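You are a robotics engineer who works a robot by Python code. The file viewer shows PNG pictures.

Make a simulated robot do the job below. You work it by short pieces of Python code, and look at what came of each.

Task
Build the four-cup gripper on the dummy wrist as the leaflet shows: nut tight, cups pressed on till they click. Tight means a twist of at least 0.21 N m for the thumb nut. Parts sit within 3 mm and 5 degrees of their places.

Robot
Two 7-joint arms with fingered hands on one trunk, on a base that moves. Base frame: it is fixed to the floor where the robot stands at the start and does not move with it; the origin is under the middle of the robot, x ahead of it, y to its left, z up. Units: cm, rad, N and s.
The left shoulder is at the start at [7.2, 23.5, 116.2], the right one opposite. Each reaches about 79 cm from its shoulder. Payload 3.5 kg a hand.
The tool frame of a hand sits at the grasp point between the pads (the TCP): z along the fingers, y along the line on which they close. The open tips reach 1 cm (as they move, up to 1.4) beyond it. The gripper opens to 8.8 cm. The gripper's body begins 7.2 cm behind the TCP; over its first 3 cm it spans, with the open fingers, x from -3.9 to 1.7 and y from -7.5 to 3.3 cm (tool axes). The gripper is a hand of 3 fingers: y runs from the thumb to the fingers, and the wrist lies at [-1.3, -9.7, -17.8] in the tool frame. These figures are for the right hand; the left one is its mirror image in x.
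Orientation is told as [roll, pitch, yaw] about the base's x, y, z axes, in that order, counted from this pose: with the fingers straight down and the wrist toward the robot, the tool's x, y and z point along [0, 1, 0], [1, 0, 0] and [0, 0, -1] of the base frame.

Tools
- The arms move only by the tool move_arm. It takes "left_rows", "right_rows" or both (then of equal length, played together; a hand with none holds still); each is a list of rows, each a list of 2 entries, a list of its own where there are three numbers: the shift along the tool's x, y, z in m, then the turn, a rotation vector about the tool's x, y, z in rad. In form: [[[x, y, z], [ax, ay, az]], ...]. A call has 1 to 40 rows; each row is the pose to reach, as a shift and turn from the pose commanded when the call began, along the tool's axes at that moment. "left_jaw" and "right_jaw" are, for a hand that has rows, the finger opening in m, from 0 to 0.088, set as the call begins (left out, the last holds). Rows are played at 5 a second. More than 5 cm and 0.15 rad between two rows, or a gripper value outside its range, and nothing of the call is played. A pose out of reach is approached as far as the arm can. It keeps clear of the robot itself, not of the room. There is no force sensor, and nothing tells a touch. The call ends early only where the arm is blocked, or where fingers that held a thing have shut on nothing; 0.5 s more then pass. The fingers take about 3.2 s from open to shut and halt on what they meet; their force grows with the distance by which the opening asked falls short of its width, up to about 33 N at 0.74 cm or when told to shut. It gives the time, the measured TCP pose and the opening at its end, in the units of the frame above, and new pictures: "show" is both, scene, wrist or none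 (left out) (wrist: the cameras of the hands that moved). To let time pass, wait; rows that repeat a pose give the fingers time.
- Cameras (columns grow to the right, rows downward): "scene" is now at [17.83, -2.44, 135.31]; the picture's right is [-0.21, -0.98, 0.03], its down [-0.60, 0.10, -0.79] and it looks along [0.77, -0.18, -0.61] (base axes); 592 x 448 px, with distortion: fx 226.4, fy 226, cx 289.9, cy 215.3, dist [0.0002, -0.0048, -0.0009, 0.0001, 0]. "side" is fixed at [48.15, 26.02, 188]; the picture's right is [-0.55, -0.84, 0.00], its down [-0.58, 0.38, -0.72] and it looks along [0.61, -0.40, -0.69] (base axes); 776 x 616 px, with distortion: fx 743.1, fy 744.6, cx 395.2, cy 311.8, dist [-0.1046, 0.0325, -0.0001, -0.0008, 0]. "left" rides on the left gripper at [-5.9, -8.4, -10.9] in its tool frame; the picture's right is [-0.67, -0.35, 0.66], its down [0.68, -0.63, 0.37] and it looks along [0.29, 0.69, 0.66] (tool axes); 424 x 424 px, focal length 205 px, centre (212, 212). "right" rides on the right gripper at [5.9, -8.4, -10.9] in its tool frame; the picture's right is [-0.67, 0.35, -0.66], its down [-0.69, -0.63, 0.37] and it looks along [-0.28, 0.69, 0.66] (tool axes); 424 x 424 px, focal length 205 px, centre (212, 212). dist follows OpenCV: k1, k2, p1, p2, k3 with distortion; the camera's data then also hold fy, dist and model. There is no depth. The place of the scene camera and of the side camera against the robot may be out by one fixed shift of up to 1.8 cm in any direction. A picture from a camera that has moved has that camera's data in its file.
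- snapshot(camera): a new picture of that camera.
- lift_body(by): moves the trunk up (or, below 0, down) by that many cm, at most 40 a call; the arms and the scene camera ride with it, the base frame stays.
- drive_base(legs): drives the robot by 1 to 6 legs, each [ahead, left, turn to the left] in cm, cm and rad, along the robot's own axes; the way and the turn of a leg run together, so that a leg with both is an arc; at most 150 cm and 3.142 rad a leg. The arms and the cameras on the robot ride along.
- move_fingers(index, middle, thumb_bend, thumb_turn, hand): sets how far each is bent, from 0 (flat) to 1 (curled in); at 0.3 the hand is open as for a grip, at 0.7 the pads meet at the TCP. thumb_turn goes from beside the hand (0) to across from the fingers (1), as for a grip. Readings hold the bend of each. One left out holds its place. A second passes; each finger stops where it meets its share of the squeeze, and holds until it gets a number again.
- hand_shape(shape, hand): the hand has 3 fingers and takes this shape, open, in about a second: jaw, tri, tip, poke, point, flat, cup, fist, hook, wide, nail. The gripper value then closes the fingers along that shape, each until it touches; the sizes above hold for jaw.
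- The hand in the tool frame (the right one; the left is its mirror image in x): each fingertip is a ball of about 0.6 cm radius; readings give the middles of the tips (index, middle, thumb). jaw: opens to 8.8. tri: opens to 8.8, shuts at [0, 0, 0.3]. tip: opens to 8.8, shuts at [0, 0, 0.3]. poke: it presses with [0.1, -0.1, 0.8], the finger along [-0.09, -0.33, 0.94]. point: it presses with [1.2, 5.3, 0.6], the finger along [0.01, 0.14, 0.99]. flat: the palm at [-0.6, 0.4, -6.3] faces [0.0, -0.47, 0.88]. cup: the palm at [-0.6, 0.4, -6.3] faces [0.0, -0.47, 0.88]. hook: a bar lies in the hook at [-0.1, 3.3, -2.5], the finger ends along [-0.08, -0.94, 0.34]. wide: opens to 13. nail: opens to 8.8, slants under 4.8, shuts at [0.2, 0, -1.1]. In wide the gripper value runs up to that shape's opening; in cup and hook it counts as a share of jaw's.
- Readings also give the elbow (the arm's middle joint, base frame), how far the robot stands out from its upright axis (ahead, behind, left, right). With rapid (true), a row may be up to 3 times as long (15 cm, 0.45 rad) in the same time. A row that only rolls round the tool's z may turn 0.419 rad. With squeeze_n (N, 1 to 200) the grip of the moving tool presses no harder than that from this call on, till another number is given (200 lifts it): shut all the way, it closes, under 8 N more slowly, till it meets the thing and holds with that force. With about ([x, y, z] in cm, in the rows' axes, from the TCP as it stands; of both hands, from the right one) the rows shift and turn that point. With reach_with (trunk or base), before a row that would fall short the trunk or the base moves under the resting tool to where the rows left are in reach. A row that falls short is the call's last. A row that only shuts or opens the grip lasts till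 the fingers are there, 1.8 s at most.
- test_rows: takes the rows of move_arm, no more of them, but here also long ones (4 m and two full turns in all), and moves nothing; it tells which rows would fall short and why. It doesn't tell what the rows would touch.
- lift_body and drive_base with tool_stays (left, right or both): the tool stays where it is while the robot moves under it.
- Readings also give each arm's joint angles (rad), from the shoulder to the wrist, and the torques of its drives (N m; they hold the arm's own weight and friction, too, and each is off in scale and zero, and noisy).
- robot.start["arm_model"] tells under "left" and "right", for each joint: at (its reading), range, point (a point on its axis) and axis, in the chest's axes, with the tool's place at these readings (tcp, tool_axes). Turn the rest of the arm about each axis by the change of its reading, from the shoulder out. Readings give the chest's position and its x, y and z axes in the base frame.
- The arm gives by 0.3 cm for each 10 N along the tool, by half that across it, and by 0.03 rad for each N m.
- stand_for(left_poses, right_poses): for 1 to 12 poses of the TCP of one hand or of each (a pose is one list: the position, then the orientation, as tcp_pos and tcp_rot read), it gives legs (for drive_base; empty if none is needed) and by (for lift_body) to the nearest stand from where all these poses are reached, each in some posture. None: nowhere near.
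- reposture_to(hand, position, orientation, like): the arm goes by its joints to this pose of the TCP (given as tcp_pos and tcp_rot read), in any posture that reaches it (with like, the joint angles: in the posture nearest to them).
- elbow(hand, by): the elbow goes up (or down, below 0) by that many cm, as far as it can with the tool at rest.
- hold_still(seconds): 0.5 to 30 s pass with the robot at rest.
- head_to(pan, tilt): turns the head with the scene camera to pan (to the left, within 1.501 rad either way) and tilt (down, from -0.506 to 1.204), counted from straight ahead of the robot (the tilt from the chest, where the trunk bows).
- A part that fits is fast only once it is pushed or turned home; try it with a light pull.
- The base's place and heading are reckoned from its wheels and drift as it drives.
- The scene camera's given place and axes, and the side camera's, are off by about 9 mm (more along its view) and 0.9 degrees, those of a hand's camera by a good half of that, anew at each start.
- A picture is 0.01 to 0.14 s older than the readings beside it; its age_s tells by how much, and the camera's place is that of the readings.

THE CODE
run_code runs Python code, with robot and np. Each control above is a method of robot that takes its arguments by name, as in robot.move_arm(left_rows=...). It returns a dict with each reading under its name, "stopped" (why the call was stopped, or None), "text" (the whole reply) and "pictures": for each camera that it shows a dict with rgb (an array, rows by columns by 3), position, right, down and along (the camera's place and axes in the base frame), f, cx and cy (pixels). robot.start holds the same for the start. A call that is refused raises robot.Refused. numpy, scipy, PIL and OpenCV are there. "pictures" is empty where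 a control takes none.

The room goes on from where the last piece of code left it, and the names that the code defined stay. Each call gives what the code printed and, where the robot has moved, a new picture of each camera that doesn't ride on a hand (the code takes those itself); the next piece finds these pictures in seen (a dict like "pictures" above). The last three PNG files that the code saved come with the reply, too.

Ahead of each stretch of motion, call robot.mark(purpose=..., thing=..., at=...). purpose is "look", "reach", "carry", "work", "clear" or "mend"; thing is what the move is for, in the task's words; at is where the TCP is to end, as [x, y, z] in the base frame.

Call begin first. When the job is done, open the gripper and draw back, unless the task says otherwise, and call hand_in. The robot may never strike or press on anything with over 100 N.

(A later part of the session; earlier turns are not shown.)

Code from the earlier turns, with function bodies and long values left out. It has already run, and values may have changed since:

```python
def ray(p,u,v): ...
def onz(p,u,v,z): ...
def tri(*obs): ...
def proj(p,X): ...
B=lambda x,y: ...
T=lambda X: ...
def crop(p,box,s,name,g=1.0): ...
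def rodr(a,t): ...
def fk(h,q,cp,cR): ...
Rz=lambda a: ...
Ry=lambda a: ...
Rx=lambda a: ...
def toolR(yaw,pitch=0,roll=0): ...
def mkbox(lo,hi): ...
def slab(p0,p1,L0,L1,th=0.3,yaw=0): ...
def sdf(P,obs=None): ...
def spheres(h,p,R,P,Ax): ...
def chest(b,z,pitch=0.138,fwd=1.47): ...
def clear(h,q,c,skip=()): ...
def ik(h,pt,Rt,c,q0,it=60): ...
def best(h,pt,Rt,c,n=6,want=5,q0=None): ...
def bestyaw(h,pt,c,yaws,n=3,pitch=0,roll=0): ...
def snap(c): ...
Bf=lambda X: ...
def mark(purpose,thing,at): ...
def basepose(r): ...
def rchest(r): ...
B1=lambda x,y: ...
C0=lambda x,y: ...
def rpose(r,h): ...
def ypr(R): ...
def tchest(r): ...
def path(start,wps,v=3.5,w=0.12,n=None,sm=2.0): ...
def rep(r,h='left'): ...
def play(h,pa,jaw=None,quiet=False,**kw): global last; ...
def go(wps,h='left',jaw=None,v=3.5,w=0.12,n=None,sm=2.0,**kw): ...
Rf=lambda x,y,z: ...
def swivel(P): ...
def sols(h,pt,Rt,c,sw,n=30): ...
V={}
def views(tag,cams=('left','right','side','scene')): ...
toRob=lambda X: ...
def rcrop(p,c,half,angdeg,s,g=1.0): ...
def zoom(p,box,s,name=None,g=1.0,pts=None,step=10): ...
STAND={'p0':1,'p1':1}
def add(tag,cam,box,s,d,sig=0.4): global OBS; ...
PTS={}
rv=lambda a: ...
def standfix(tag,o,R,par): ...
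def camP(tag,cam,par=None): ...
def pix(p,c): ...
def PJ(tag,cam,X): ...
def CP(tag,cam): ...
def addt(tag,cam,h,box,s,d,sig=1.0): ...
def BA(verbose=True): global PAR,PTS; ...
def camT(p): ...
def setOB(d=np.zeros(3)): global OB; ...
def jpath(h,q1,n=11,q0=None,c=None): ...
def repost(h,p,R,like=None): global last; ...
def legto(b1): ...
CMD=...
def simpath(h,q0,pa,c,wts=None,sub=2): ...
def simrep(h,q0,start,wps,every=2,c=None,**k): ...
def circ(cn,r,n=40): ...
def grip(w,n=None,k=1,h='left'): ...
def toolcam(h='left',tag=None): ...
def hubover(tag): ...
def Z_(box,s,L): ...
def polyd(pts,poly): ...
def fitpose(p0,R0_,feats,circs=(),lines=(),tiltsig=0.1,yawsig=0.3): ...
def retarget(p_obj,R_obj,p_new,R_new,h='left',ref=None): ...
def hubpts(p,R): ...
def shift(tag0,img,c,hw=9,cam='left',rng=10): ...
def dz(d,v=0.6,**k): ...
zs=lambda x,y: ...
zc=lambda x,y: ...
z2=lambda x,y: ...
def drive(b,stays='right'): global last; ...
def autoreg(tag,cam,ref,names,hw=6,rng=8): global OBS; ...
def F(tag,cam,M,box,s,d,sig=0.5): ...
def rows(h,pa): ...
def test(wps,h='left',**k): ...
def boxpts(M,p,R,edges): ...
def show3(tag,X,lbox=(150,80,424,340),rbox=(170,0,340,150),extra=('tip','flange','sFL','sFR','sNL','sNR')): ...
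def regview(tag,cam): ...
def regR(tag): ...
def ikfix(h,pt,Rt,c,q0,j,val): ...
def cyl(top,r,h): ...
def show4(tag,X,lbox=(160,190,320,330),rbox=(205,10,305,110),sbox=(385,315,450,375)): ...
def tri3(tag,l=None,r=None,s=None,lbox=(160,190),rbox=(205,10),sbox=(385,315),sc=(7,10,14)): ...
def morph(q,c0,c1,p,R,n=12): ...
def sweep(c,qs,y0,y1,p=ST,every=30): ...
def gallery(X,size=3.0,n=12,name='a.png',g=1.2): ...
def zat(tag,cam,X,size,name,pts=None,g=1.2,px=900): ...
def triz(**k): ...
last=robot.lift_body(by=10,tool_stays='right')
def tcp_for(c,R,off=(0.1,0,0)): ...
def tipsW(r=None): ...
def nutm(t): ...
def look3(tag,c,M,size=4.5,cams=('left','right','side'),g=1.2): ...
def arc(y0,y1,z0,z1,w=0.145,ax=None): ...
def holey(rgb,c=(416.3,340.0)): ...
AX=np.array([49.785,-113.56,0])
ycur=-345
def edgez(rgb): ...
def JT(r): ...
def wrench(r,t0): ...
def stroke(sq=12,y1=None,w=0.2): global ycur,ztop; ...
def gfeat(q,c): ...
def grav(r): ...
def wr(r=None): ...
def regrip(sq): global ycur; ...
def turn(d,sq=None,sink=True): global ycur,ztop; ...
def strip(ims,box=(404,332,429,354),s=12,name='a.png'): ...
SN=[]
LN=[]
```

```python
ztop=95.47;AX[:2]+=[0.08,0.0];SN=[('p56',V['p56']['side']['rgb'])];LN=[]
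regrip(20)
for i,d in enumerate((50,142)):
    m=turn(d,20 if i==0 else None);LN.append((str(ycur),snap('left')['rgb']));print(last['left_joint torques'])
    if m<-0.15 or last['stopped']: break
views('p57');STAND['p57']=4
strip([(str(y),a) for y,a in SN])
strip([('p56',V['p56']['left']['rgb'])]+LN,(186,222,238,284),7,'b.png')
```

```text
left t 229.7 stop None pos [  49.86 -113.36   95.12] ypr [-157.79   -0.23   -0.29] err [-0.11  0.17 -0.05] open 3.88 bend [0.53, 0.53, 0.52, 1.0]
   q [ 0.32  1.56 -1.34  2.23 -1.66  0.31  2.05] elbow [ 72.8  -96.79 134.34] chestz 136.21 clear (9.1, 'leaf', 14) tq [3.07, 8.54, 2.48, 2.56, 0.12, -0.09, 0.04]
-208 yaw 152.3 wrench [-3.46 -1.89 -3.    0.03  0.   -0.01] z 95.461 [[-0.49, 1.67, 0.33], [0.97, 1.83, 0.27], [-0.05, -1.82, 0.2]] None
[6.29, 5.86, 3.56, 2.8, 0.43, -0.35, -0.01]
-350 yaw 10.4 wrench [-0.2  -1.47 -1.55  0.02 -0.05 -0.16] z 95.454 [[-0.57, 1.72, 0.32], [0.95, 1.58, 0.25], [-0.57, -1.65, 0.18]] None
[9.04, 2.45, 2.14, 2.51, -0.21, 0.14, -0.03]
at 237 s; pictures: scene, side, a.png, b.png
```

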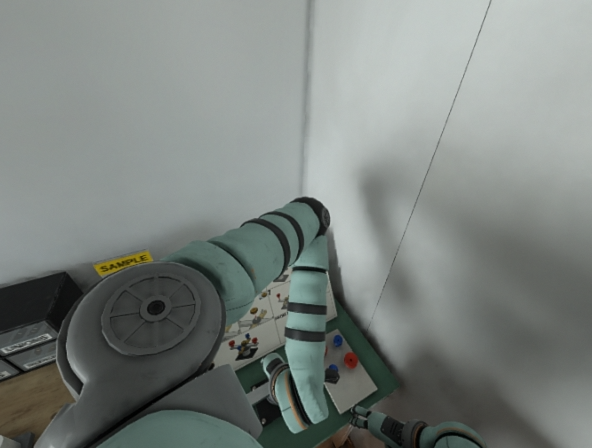

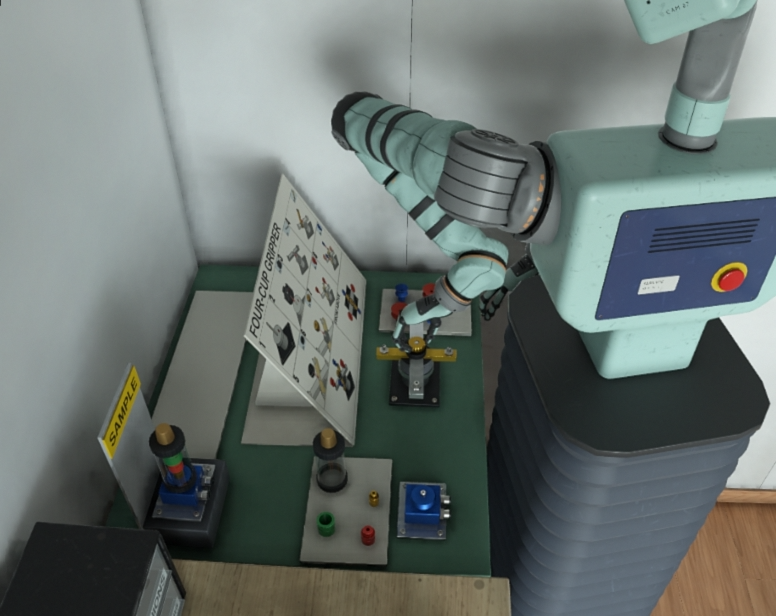

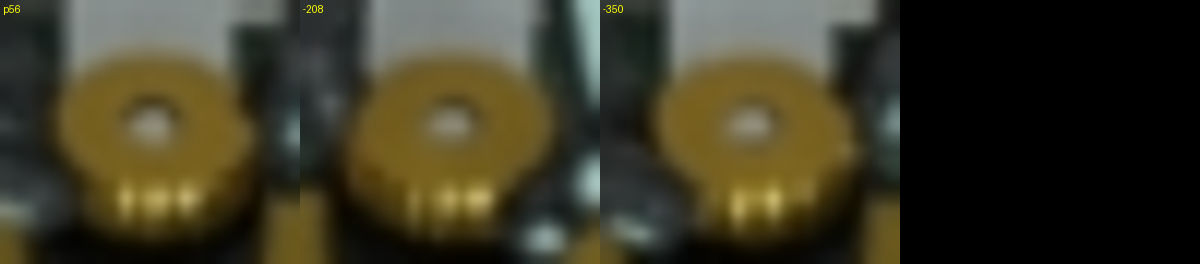

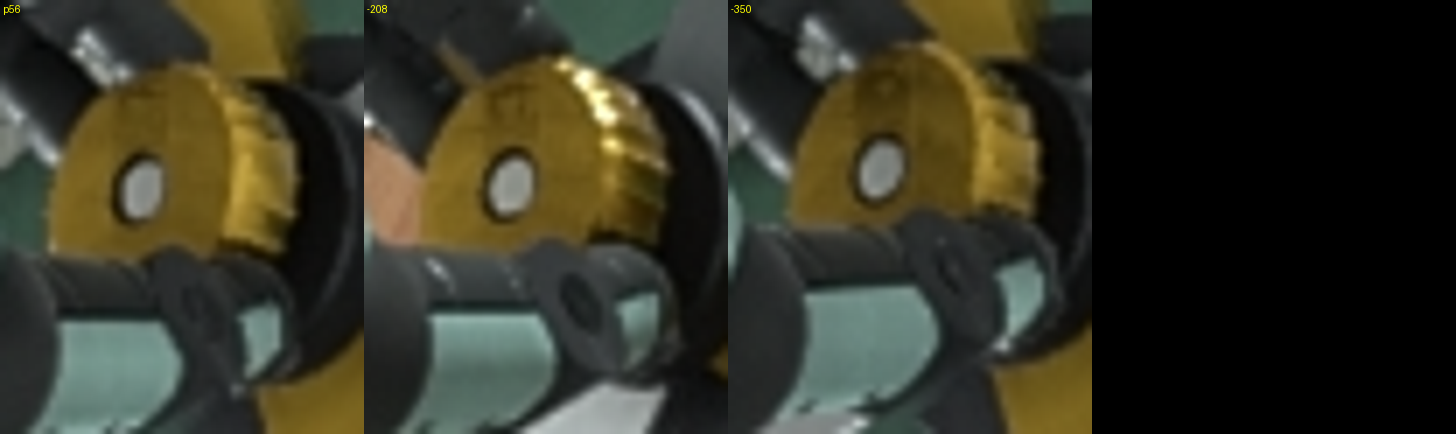

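```python
strip([(t,V[t]['side']['rgb']) for t in ('p42','p56','p57')],(370,305,465,412),5,'a.png')
strip([(t,V[t]['right']['rgb']) for t in ('p56','p57')],(155,0,295,160),5,'b.png')
strip([(t,V[t]['left']['rgb']) for t in ('p56','p57')],(130,170,330,340),4,'c.png')
rep(last)
for n,c in dict(gF=(384,349),gN=(448,351),sL=(416,387),scr1=(394,399),scr2=(434,400)).items(): print(n,shift('p42',V['p56']['side'],c,6,'side',5),shift('p42',V['p57']['side'],c,6,'side',5))
```

```text
left t 237.0 stop None pos [  49.7  -113.52   95.1 ] ypr [10.43  0.29  0.17] err [-0.16  0.14 -0.  ] open 2.18 bend [0.59, 0.61, 0.6, 0.99]
   q [ 1.31  0.67 -2.35  2.33 -2.77  1.78  0.04] elbow [  59.46 -124.66  131.3 ] chestz 136.26 clear (11.2, 'leaf', 7) tq [9.04, 2.45, 2.14, 2.51, -0.21, 0.14, -0.03]
gF (array([0., 0.]), 0.93) (array([0., 0.]), 0.96)
gN (array([-0.25,  0.  ]), 0.91) (array([0.  , 0.25]), 0.9)
sL (array([0., 0.]), 0.83) (array([-0.25,  0.25]), 0.78)
scr1 (array([0., 0.]), 1.0) (array([0., 0.]), 1.0)
scr2 (array([0., 0.]), 1.0) (array([0., 0.]), 1.0)
at 237 s; pictures: a.png
```

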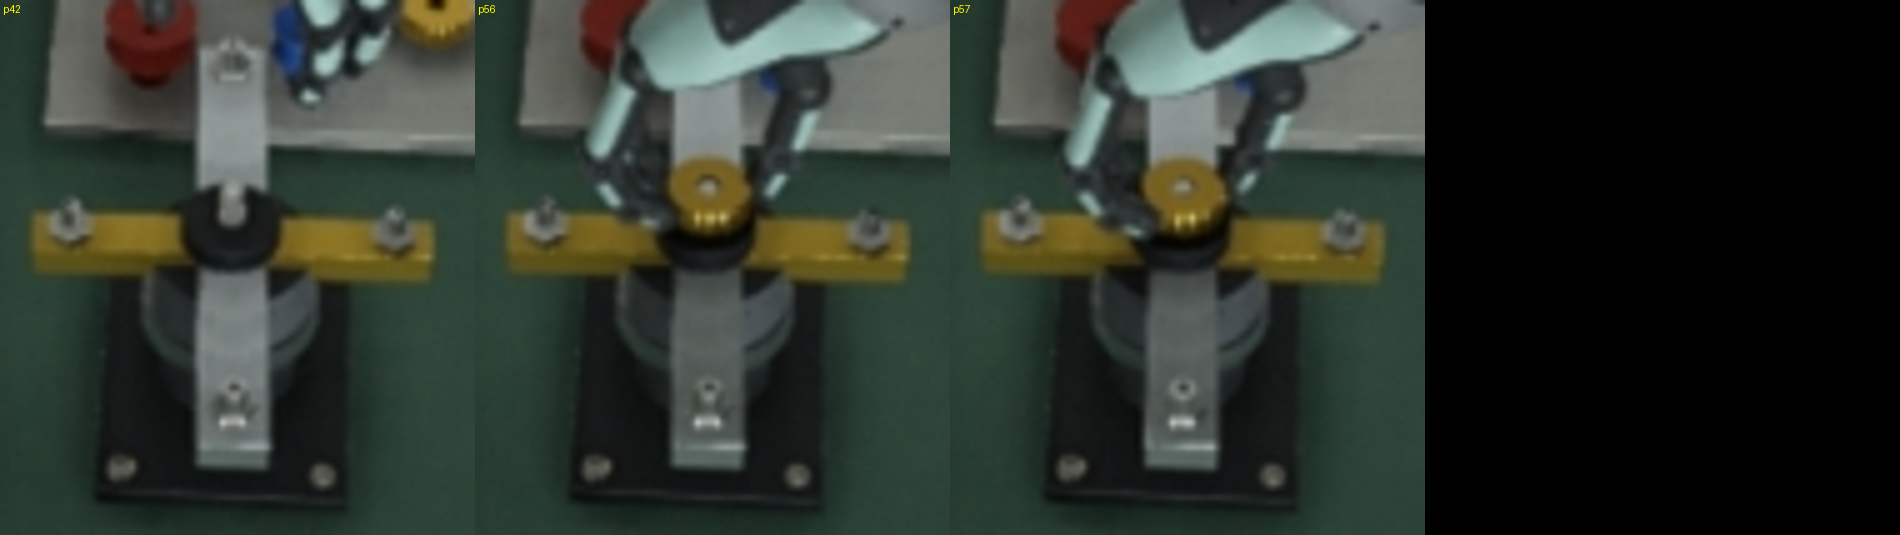

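```python
ztop=95.45;SN=[('p57',V['p57']['side']['rgb'])];LN=[]
regrip(33)
SN.append(('open',snap('side')['rgb']));LN.append(('open',snap('left')['rgb']));print(wr())
for i,d in enumerate((20,15,15)):
    m=turn(d,33 if i==0 else None,sink=False);LN.append((str(ycur),snap('left')['rgb']));print(last['left_joint torques'])
    if m<-0.4 or last['stopped']: break
views('p58');STAND['p58']=4
strip([(str(y),a) for y,a in SN])
strip(LN,(186,222,238,284),7,'b.png')
```

```text
left t 241.5 stop None pos [  49.9  -113.3    95.14] ypr [-157.91   -0.4     0.  ] err [-0.07  0.23 -0.01] open 3.9 bend [0.53, 0.53, 0.51, 1.0]
   q [ 0.27  1.55 -1.29  2.22 -1.67  0.33  2.03] elbow [ 72.84 -96.45 134.04] chestz 136.34 clear (9.0, 'leaf', 14) tq [3.93, 8.45, 2.38, 2.93, 0.09, -0.08, 0.08]
[-0.86 -0.2  -1.39  0.02 -0.01 -0.04]
-178 yaw -177.7 wrench [-1.49  1.74  1.51 -0.   -0.02 -0.16] z 95.453 [[-0.57, 1.68, 0.36], [1.1, 1.51, 0.21], [-0.51, -1.63, 0.17]] None
[3.63, 8.27, 2.55, 3.93, 0.37, 0.42, 0.04]
-193 yaw 167.4 wrench [-0.67 -2.4   0.82  0.05  0.01 -0.29] z 95.451 [[-0.57, 1.68, 0.36], [1.04, 1.66, 0.29], [-0.4, -1.56, 0.28]] None
[6.52, 7.39, 4.26, 2.63, 0.18, -0.19, -0.18]
-208 yaw 152.5 wrench [-12.46 -14.68  -1.43   0.02  -0.    -0.04] z 95.449 [[-0.68, 0.85, 0.1], [0.78, 1.77, 0.24], [-0.25, -1.4, 0.13]] None
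[11.61, 1.67, 8.83, 4.64, 0.97, -2.79, -0.46]
at 247 s; pictures: scene, side, a.png, b.png
```

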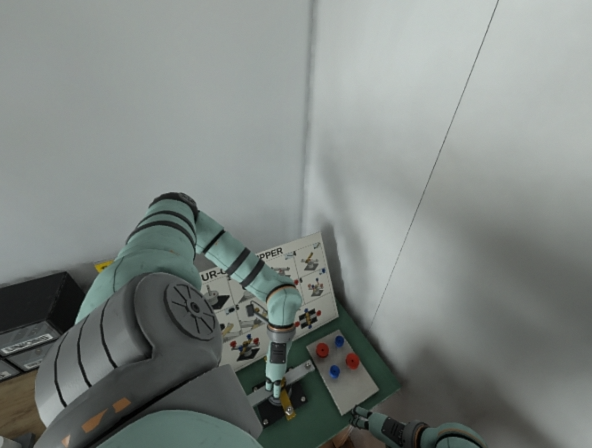

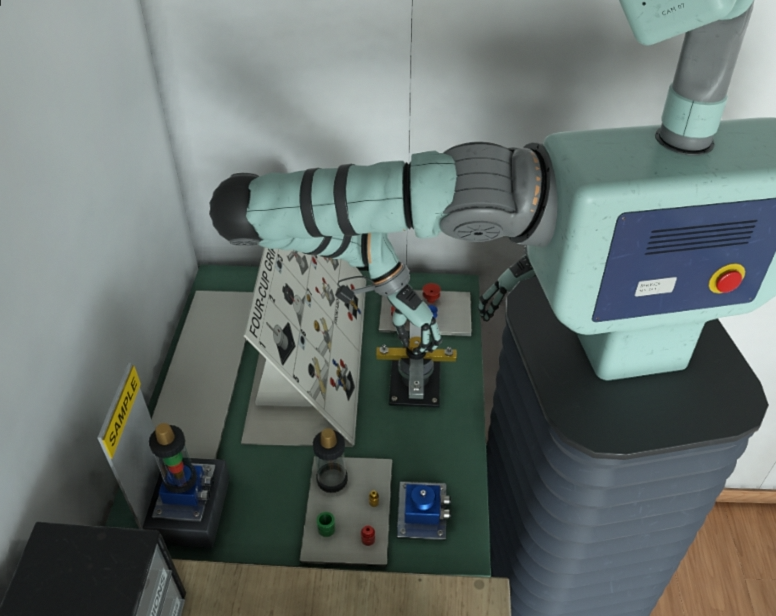

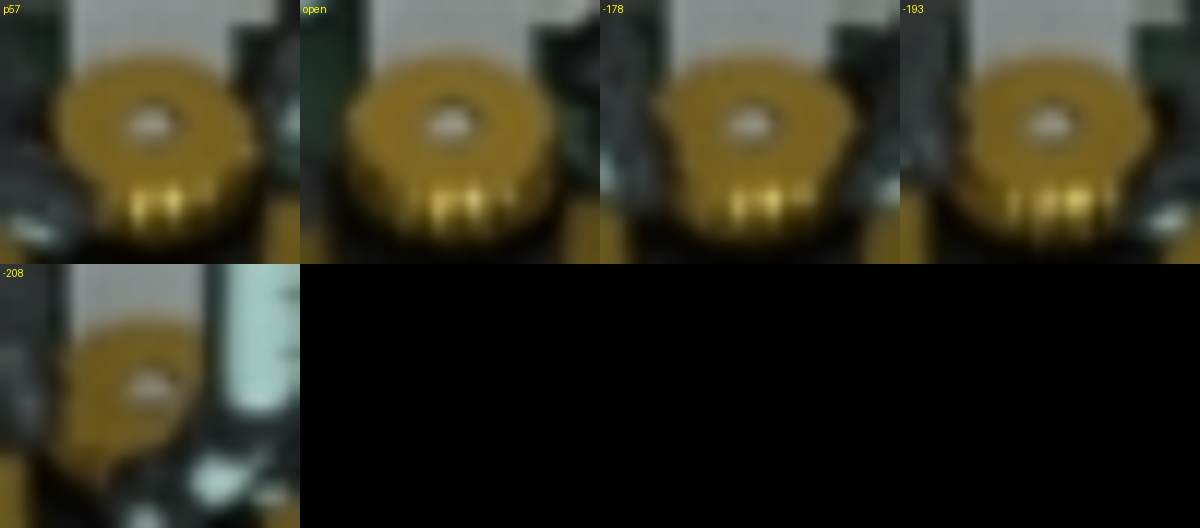

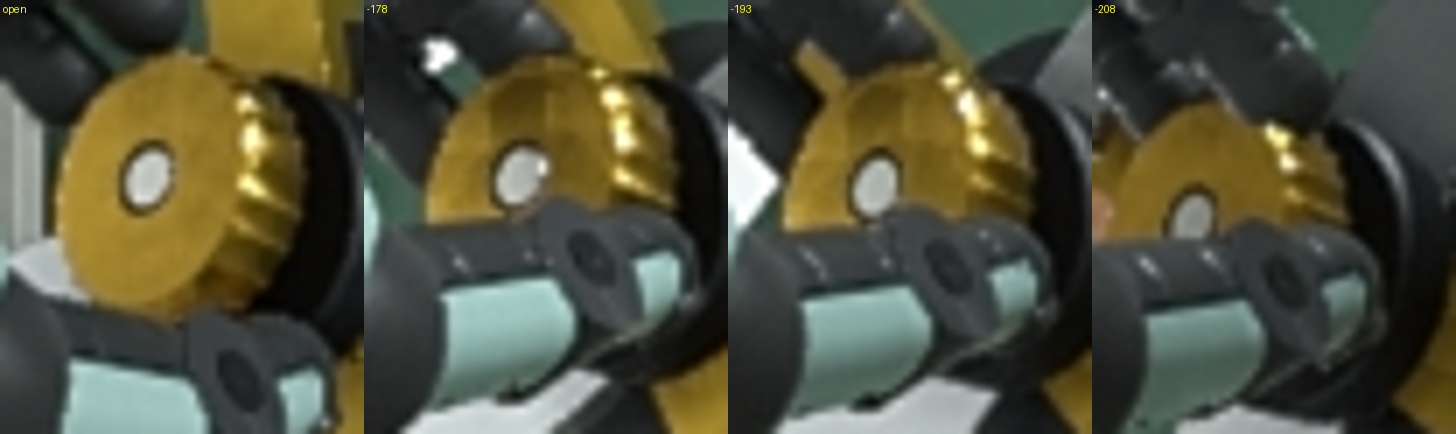

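```python
mark('clear','thumb nut',CMD['left'][0])
grip(3.9);print(wr())
SN.append(('open',snap('side')['rgb']));LN.append(('open',snap('left')['rgb']))
views('p59');STAND['p59']=4
strip([(str(y),a) for y,a in SN])
strip(LN[:1]+LN[-1:],(170,205,260,300),6,'b.png')
for n,c in dict(gF=(384,349),gN=(448,351),sL=(416,387),scr1=(394,399),scr2=(434,400),body=(657,287),estop=(729,278)).items(): print(n,shift('p42',V['p58']['side'],c,8,'side',6),shift('p42',V['p59']['side'],c,8,'side',6))
print(basepose(last))
```

```text
left t 248.6 stop None pos [  49.93 -113.46   95.06] ypr [152.13  -0.4   -0.17] err [-0.08  0.13 -0.09] open 3.9 bend [0.52, 0.53, 0.52, 1.0]
   q [ 0.56  1.39 -1.38  2.09 -1.65  1.04  1.1 ] elbow [  72.29 -102.51  131.23] chestz 136.5 clear (7.5, 'leaf', 0) tq [5.53, 8.04, 3.36, 2.71, 0.25, 0.09, 0.14]
tips [[-0.52, 2.51, 0.43], [0.87, 2.51, 0.29], [0.03, -2.64, 0.28]]
[-0.17 -0.1  -0.5  -0.02 -0.03  0.06]
gF (array([0., 0.]), 0.96) (array([0., 0.]), 0.95)
gN (array([0.  , 0.25]), 0.94) (array([1.  , 0.25]), 0.67)
sL (array([-0.5 ,  0.25]), 0.85) (array([-0.25,  0.  ]), 0.88)
scr1 (array([0., 0.]), 0.99) (array([0., 0.]), 0.99)
scr2 (array([0., 0.]), 1.0) (array([0., 0.]), 1.0)
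body (array([-1.75,  0.5 ]), 0.96) (array([ 0.5 , -1.75]), 0.96)
estop (array([-1.25,  0.25]), 0.98) (array([ 0.5 , -1.75]), 0.97)
(np.float64(18.802414013595097), np.float64(-102.42330607464964), np.float64(-1.357987649123776))
at 249 s; pictures: scene, side, a.png
```

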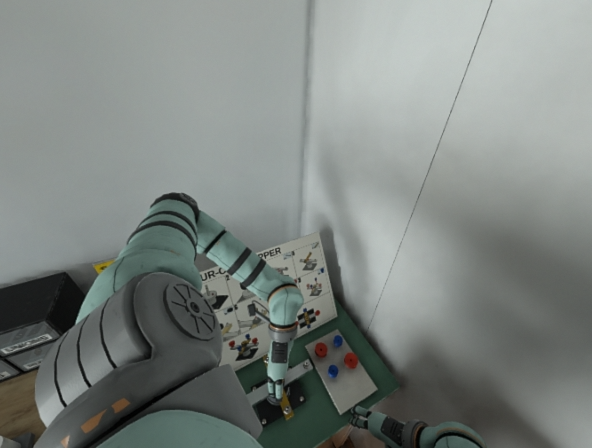

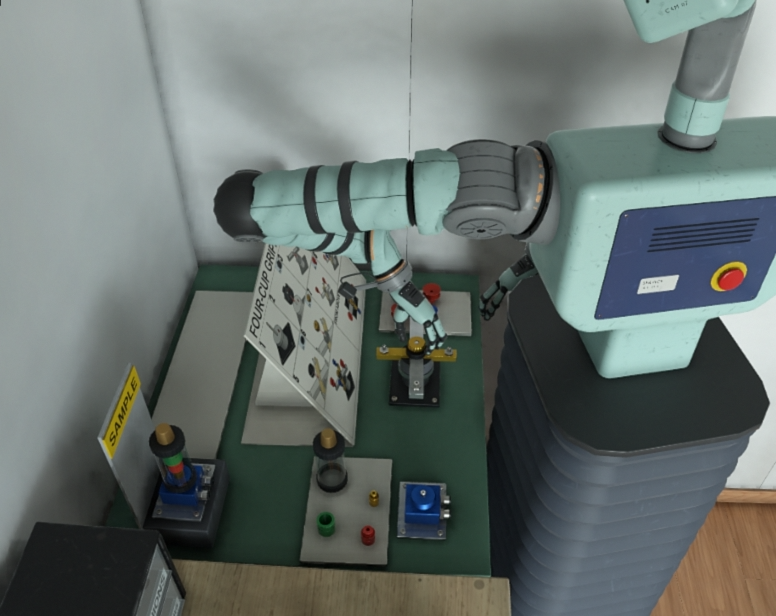

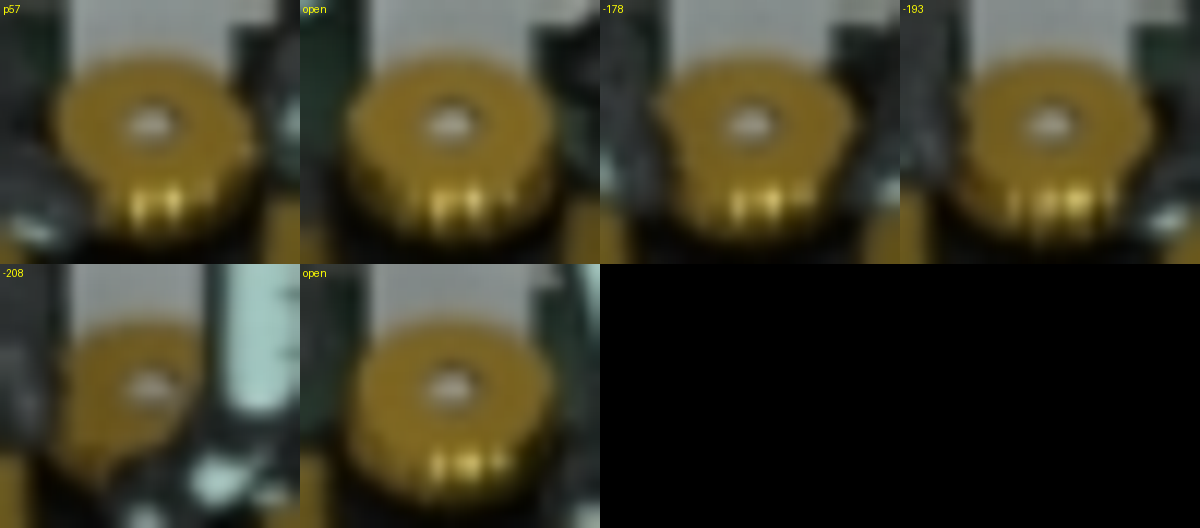

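```python
x1=np.r_[PTS['tip'][:2],95.42]
look3('p60',x1-[0,0,0.5],np.vstack([nutm(x1),tipsW()]))
```

```text
lBL [-0.75  0.25] 0.98; sNL [-1.25 -0.25] 0.92; sNR [-1.25  0.25] 0.8; sFR [-2.75 -2.5 ] 0.78; picL [-1.    0.25] 0.99; 
reg p60 right 0.5 [ 0.06  0.07 -0.24 -0.03  0.06 -0.16]
a.png p60 left (155, 190) 8
b.png p60 right (215, 27) 12
c.png p60 side (391, 318) 18
at 249 s; pictures: a.png, b.png, c.png
```

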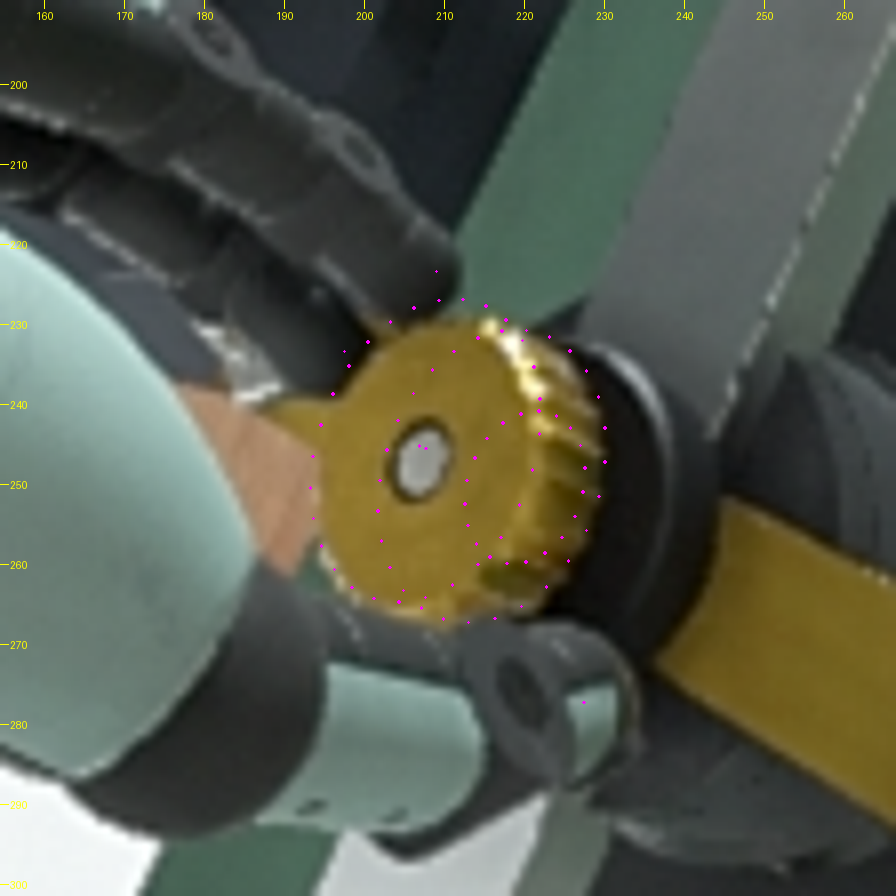

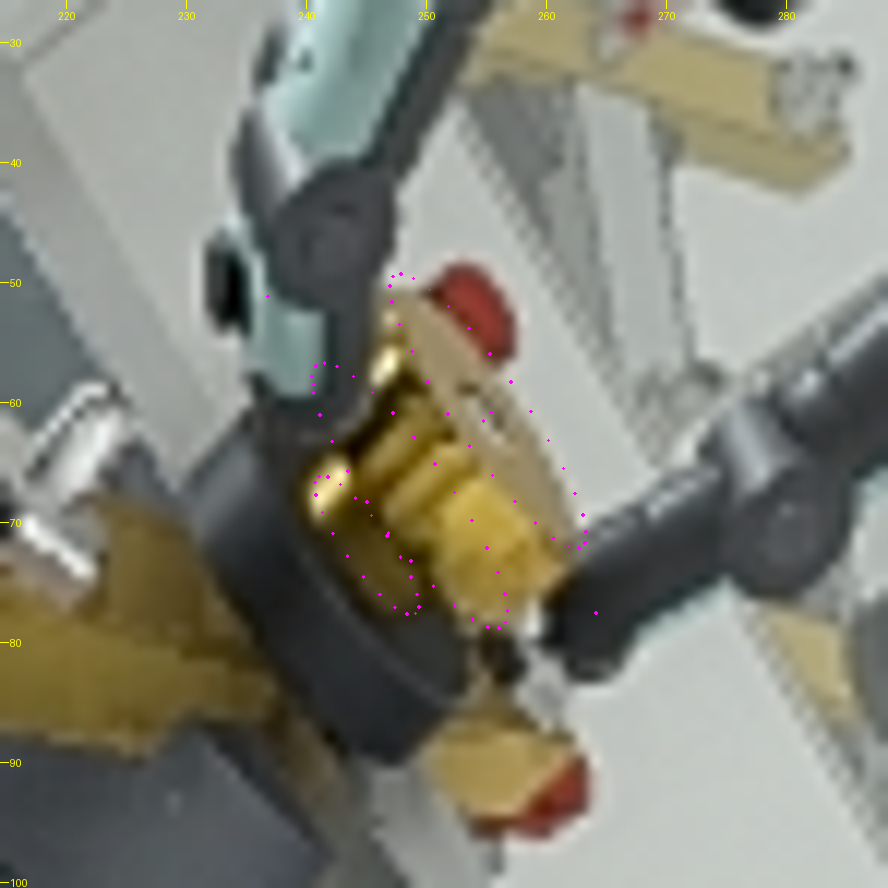

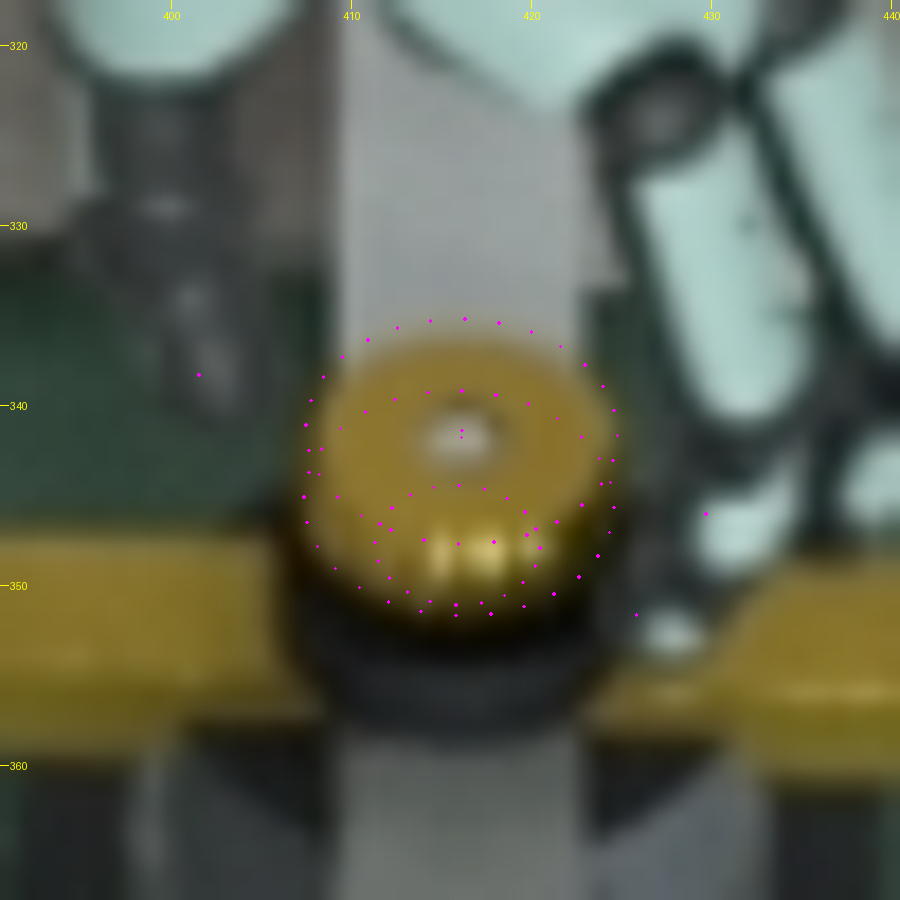

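```python
NO=np.array([-0.05,0.07,0]);AX[:2]+=[-0.04,0];ztop=95.5;YS=-168
SN=[('p60',V['p60']['side']['rgb'])];LN=[]
regrip(33)
SN.append(('open',snap('side')['rgb']));LN.append(('open',snap('left')['rgb']));print(wr())
for i,d in enumerate((18,7,7)):
    m=turn(d,33 if i==0 else None,sink=False);LN.append((str(ycur),snap('left')['rgb']));print(last['left_joint torques'])
    if m<-0.4 or last['stopped'] or np.hypot(*wr()[:2])>9: break
views('p61');STAND['p61']=4
strip([(str(y),a) for y,a in SN])
strip(LN,(186,222,238,284),6,'b.png')
```

```text
left t 250.3 stop None pos [  49.79 -113.53   95.2 ] ypr [-167.59   -0.34   -0.34] err [-0.18  0.1   0.  ] open 3.9 bend [0.52, 0.53, 0.52, 1.0]
   q [ 0.34  1.53 -1.3   2.2  -1.54  0.47  1.74] elbow [ 72.64 -97.41 133.62] chestz 136.35 clear (8.9, 'leaf', 14) tq [3.81, 8.48, 2.76, 2.56, 0.21, 0.0, 0.06]
[-0.44 -0.08 -1.13  0.02  0.02 -0.03]
-186 yaw 174.2 wrench [ 3.04  5.27 -0.72  0.03 -0.08 -0.09] z 95.453 [[-0.41, 1.69, 0.42], [1.04, 1.3, 0.31], [-0.55, -1.82, 0.14]] None
[2.39, 9.8, 1.24, 2.24, -0.14, 1.09, 0.2]
-193 yaw 167.5 wrench [ 0.8   3.75 -1.38 -0.01  0.04 -0.34] z 95.463 [[-0.45, 1.55, 0.41], [1.04, 1.3, 0.31], [-0.55, -1.82, 0.14]] None
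[2.97, 8.89, 1.57, 2.59, 0.09, 0.77, -0.11]
-200 yaw 160.8 wrench [-1.23 -0.84 -2.39  0.04 -0.02 -0.45] z 95.445 [[-0.63, 1.63, 0.35], [1.05, 1.41, 0.3], [-0.22, -1.71, 0.13]] None
[4.96, 6.77, 3.52, 2.64, -0.06, -0.01, -0.29]
at 255 s; pictures: scene, side, a.png, b.png
```

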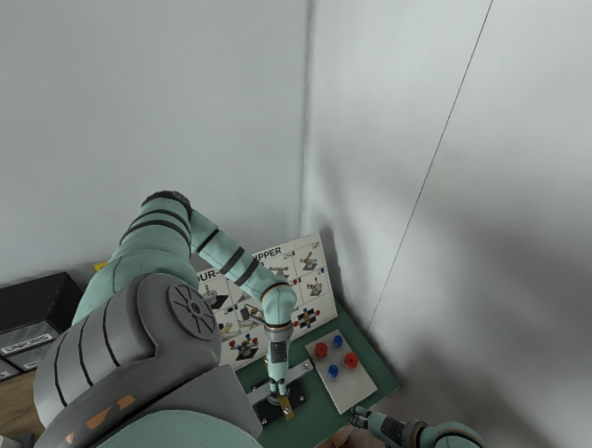

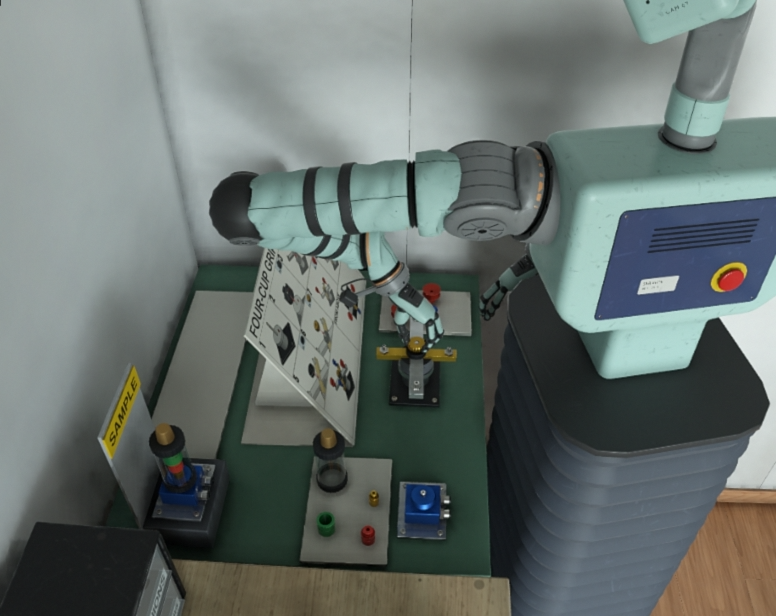

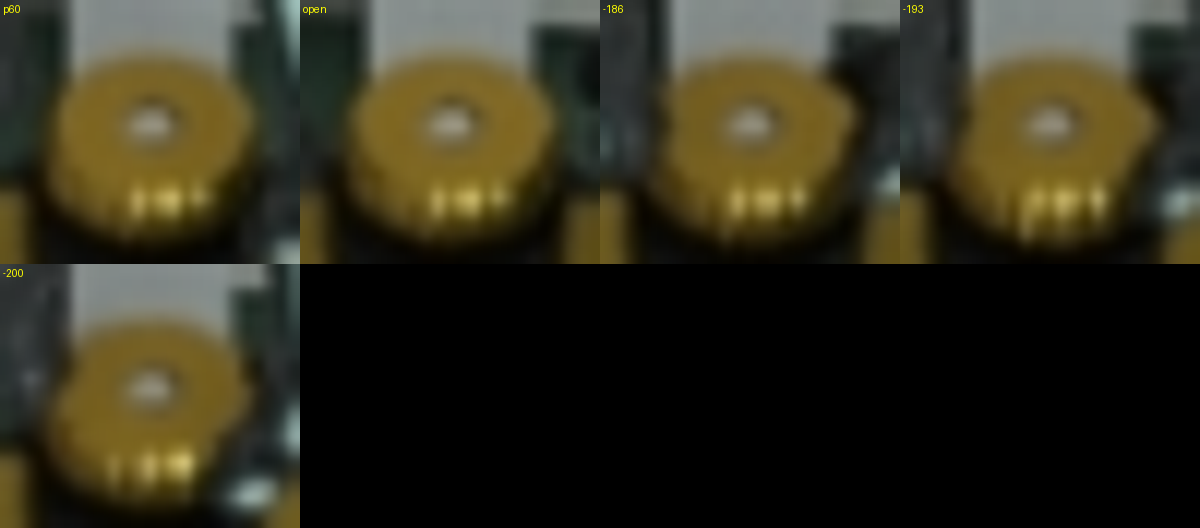

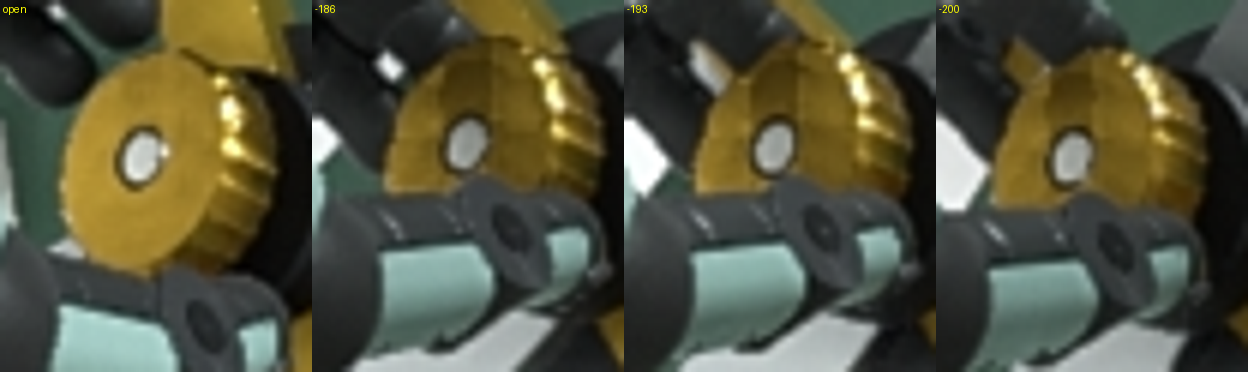

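```python
mark('clear','thumb nut',CMD['left'][0]+[0,0,3])
grip(4.8,10)
views('p62');STAND['p62']=4;regR('p62')
CUP=dict(redA=np.array([46.91,-134.47,88.3]),redB=np.array([52.97,-128.54,88.3]),blueA=np.array([46.98,-128.48,88.3]),blueB=np.array([52.90,-134.59,88.3]))
def cupm(c,k,z0=85.85):
    pr={'r':[(0,0.8),(1.1,0.8),(1.75,1.6),(2.9,1.65)],'b':[(0,0.65),(1.1,0.65),(1.75,1.2),(2.9,1.25)]}[k]
    return np.vstack([circ([c[0],c[1],z0+h],r,28) for h,r in pr])
zat('p10','left',CUP['redB']-[0,0,1],3.5,'a.png',cupm(CUP['redB'],'r'))
zat('p10','left',CUP['blueA']-[0,0,1],3,'b.png',cupm(CUP['blueA'],'b'))
gallery(CUP['redB']-[0,0,1],3.5,n=16,name='c.png')
```

```text
left t 256.6 stop None pos [  49.71 -113.55   95.13] ypr [160.15  -0.11   0.06] err [-0.22  0.12 -0.07] open 4.72 bend [0.48, 0.48, 0.49, 1.0]
   q [ 0.52  1.42 -1.36  2.11 -1.6   0.93  1.21] elbow [  72.51 -101.5   131.82] chestz 136.44 clear (7.9, 'leaf', 0) tq [4.99, 8.37, 3.2, 2.44, 0.29, 0.11, 0.07]
tips [[-0.44, 3.07, 0.2], [0.91, 3.07, 0.31], [-0.03, -3.17, 0.22]]
lBL [-0.75  0.5 ] 0.98; sNL [-1.  0.] 0.96; sNR [-1.25  0.25] 0.87; sFR [-0.5  0. ] 0.82; picL [-1.    0.25] 0.99; 
reg p62 right 0.3 [-0.35  0.15 -0.12 -0.1  -0.33 -0.12]
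a.png p10 left (134, 399) 10
b.png p10 left (121, 342) 15
at 257 s; pictures: scene, side, a.png, b.png, c.png
```

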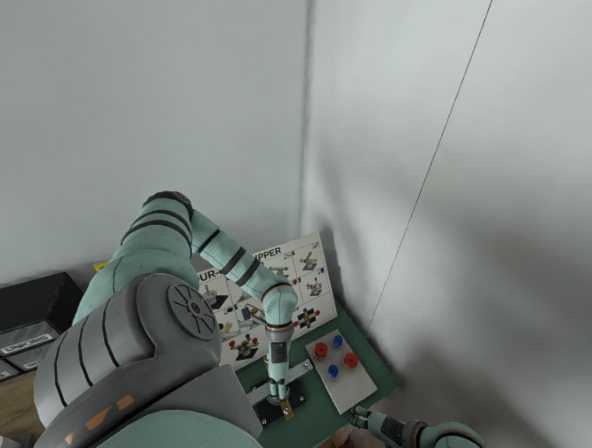

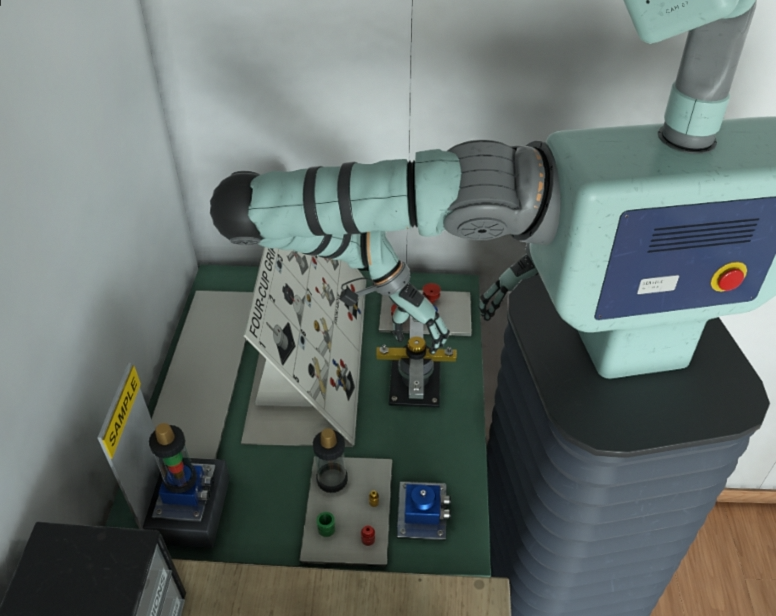

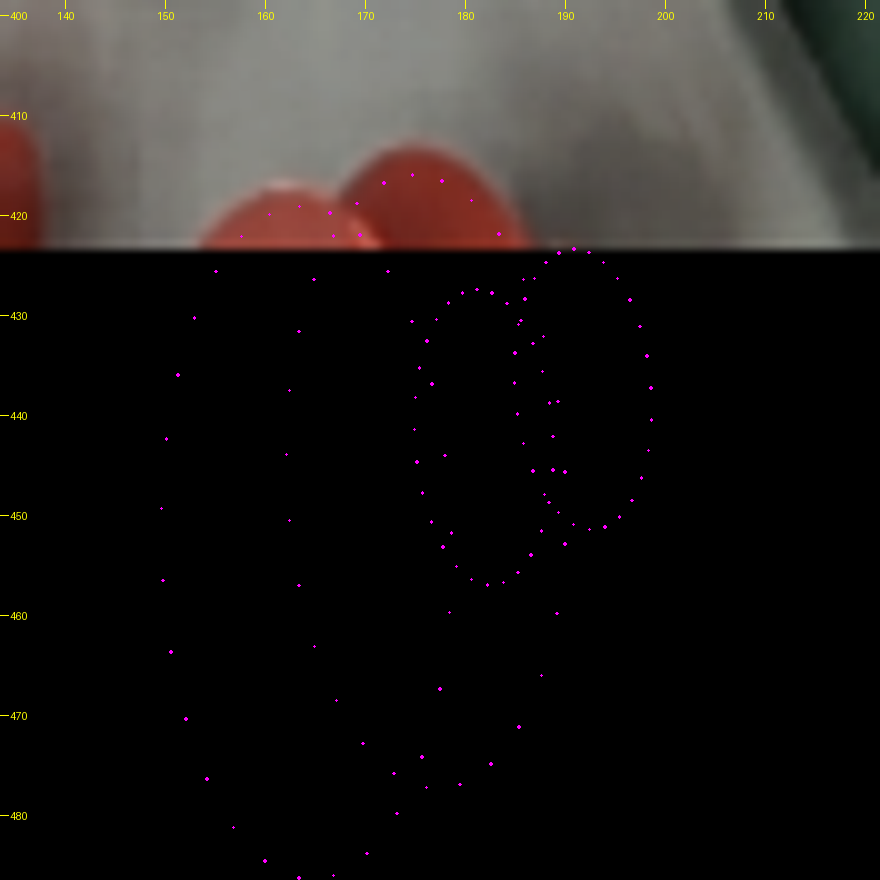

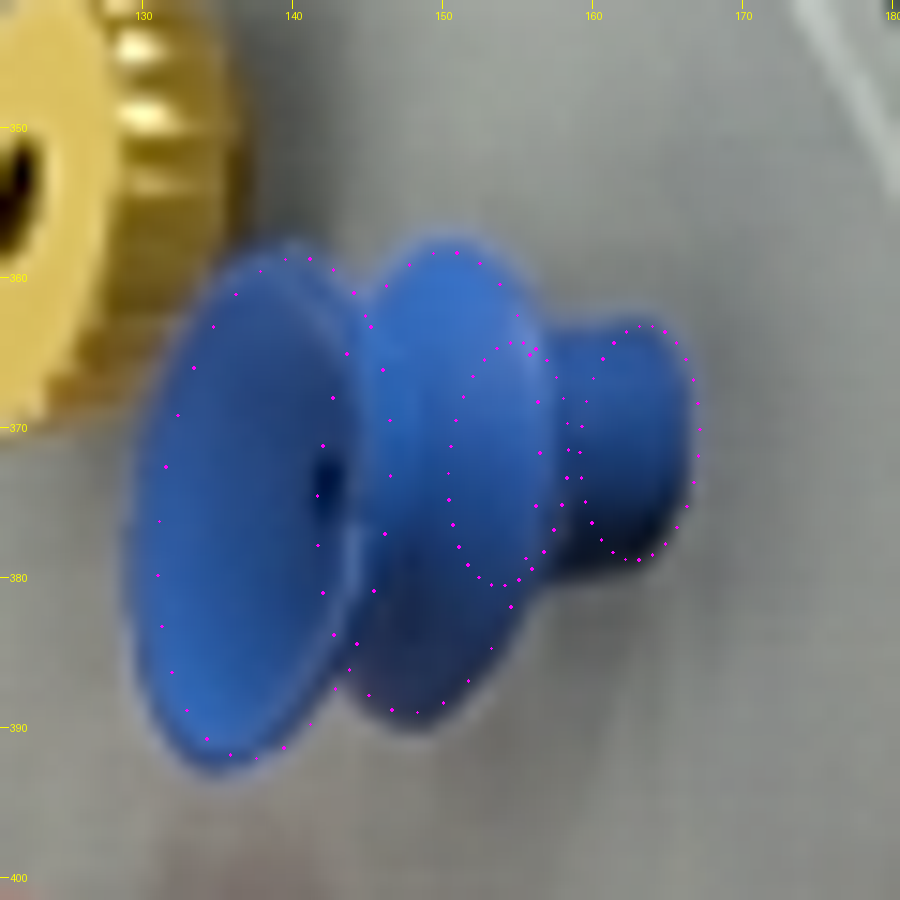

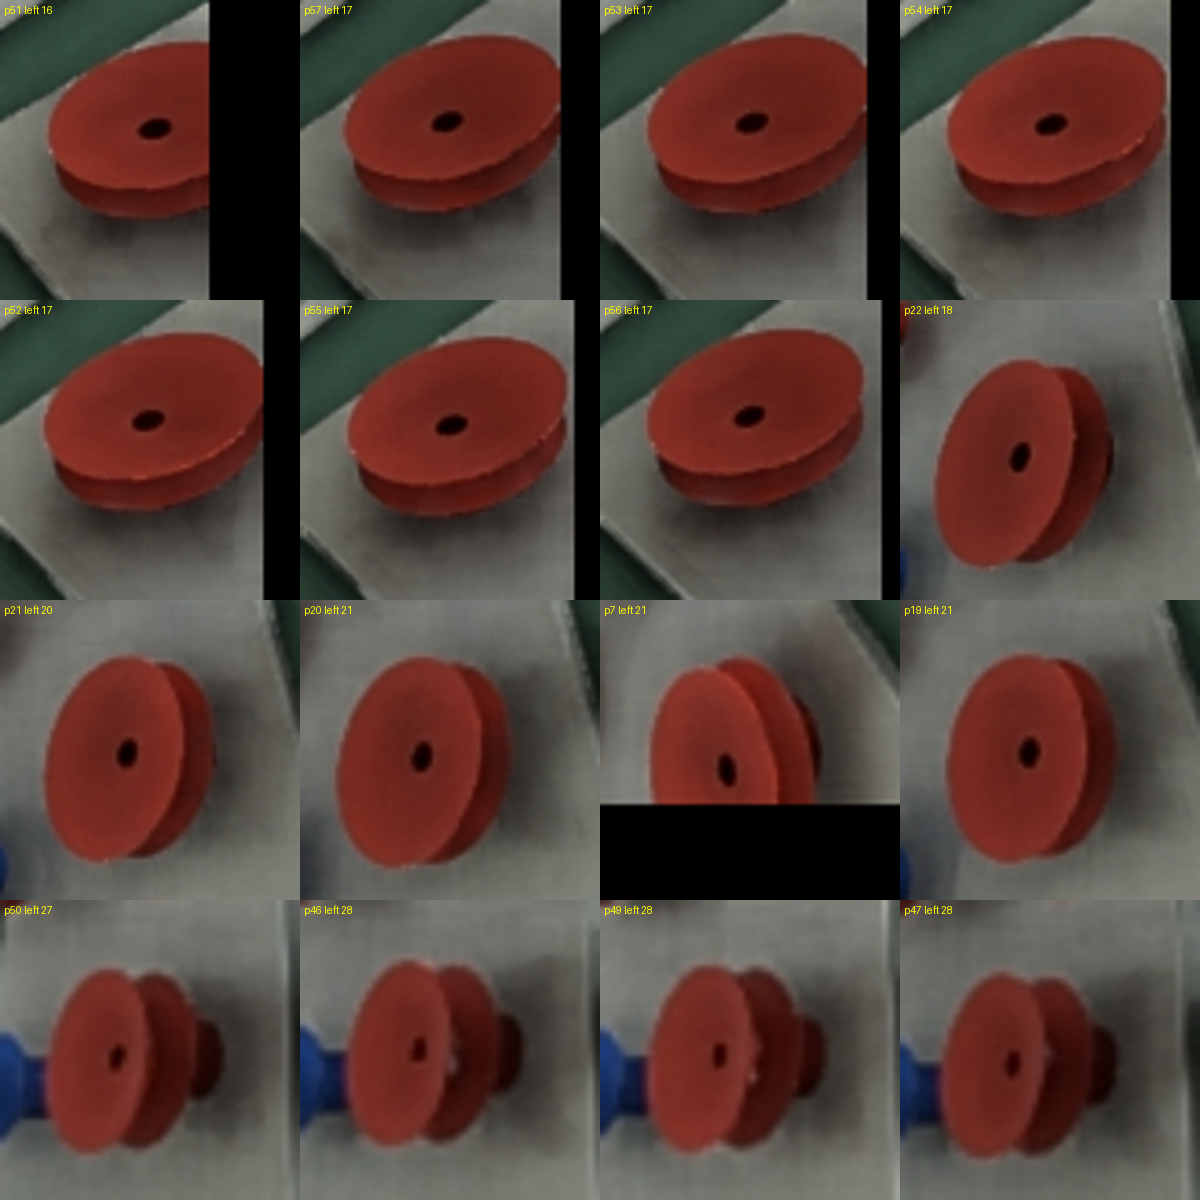

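```python
PROF={'r':[(0,0.85),(1.75,1.7),(2.95,1.75)],'b':[(0,0.7),(1.8,1.27),(3.0,1.3)]}
def cupm(c,k,z0=85.85): return np.vstack([circ([c[0],c[1],z0+h],r,28) for h,r in PROF[k]]+[[c[0],c[1],z0+2.45]])
zat('p50','left',CUP['redB']-[0,0,1],3.5,'a.png',cupm(CUP['redB'],'r'))
zat('p44','left',CUP['redA']-[0,0,1],3.5,'b.png',cupm(CUP['redA'],'r'))
zat('p43','side',np.array([50,-131.5,87.5]),7,'c.png',np.vstack([cupm(c,k[0]) for k,c in CUP.items()]))
```

```text
a.png p50 left (142, 299) 17
b.png p44 left (137, 284) 9
c.png p43 side (380, 268) 12
at 257 s; pictures: a.png, b.png, c.png
```

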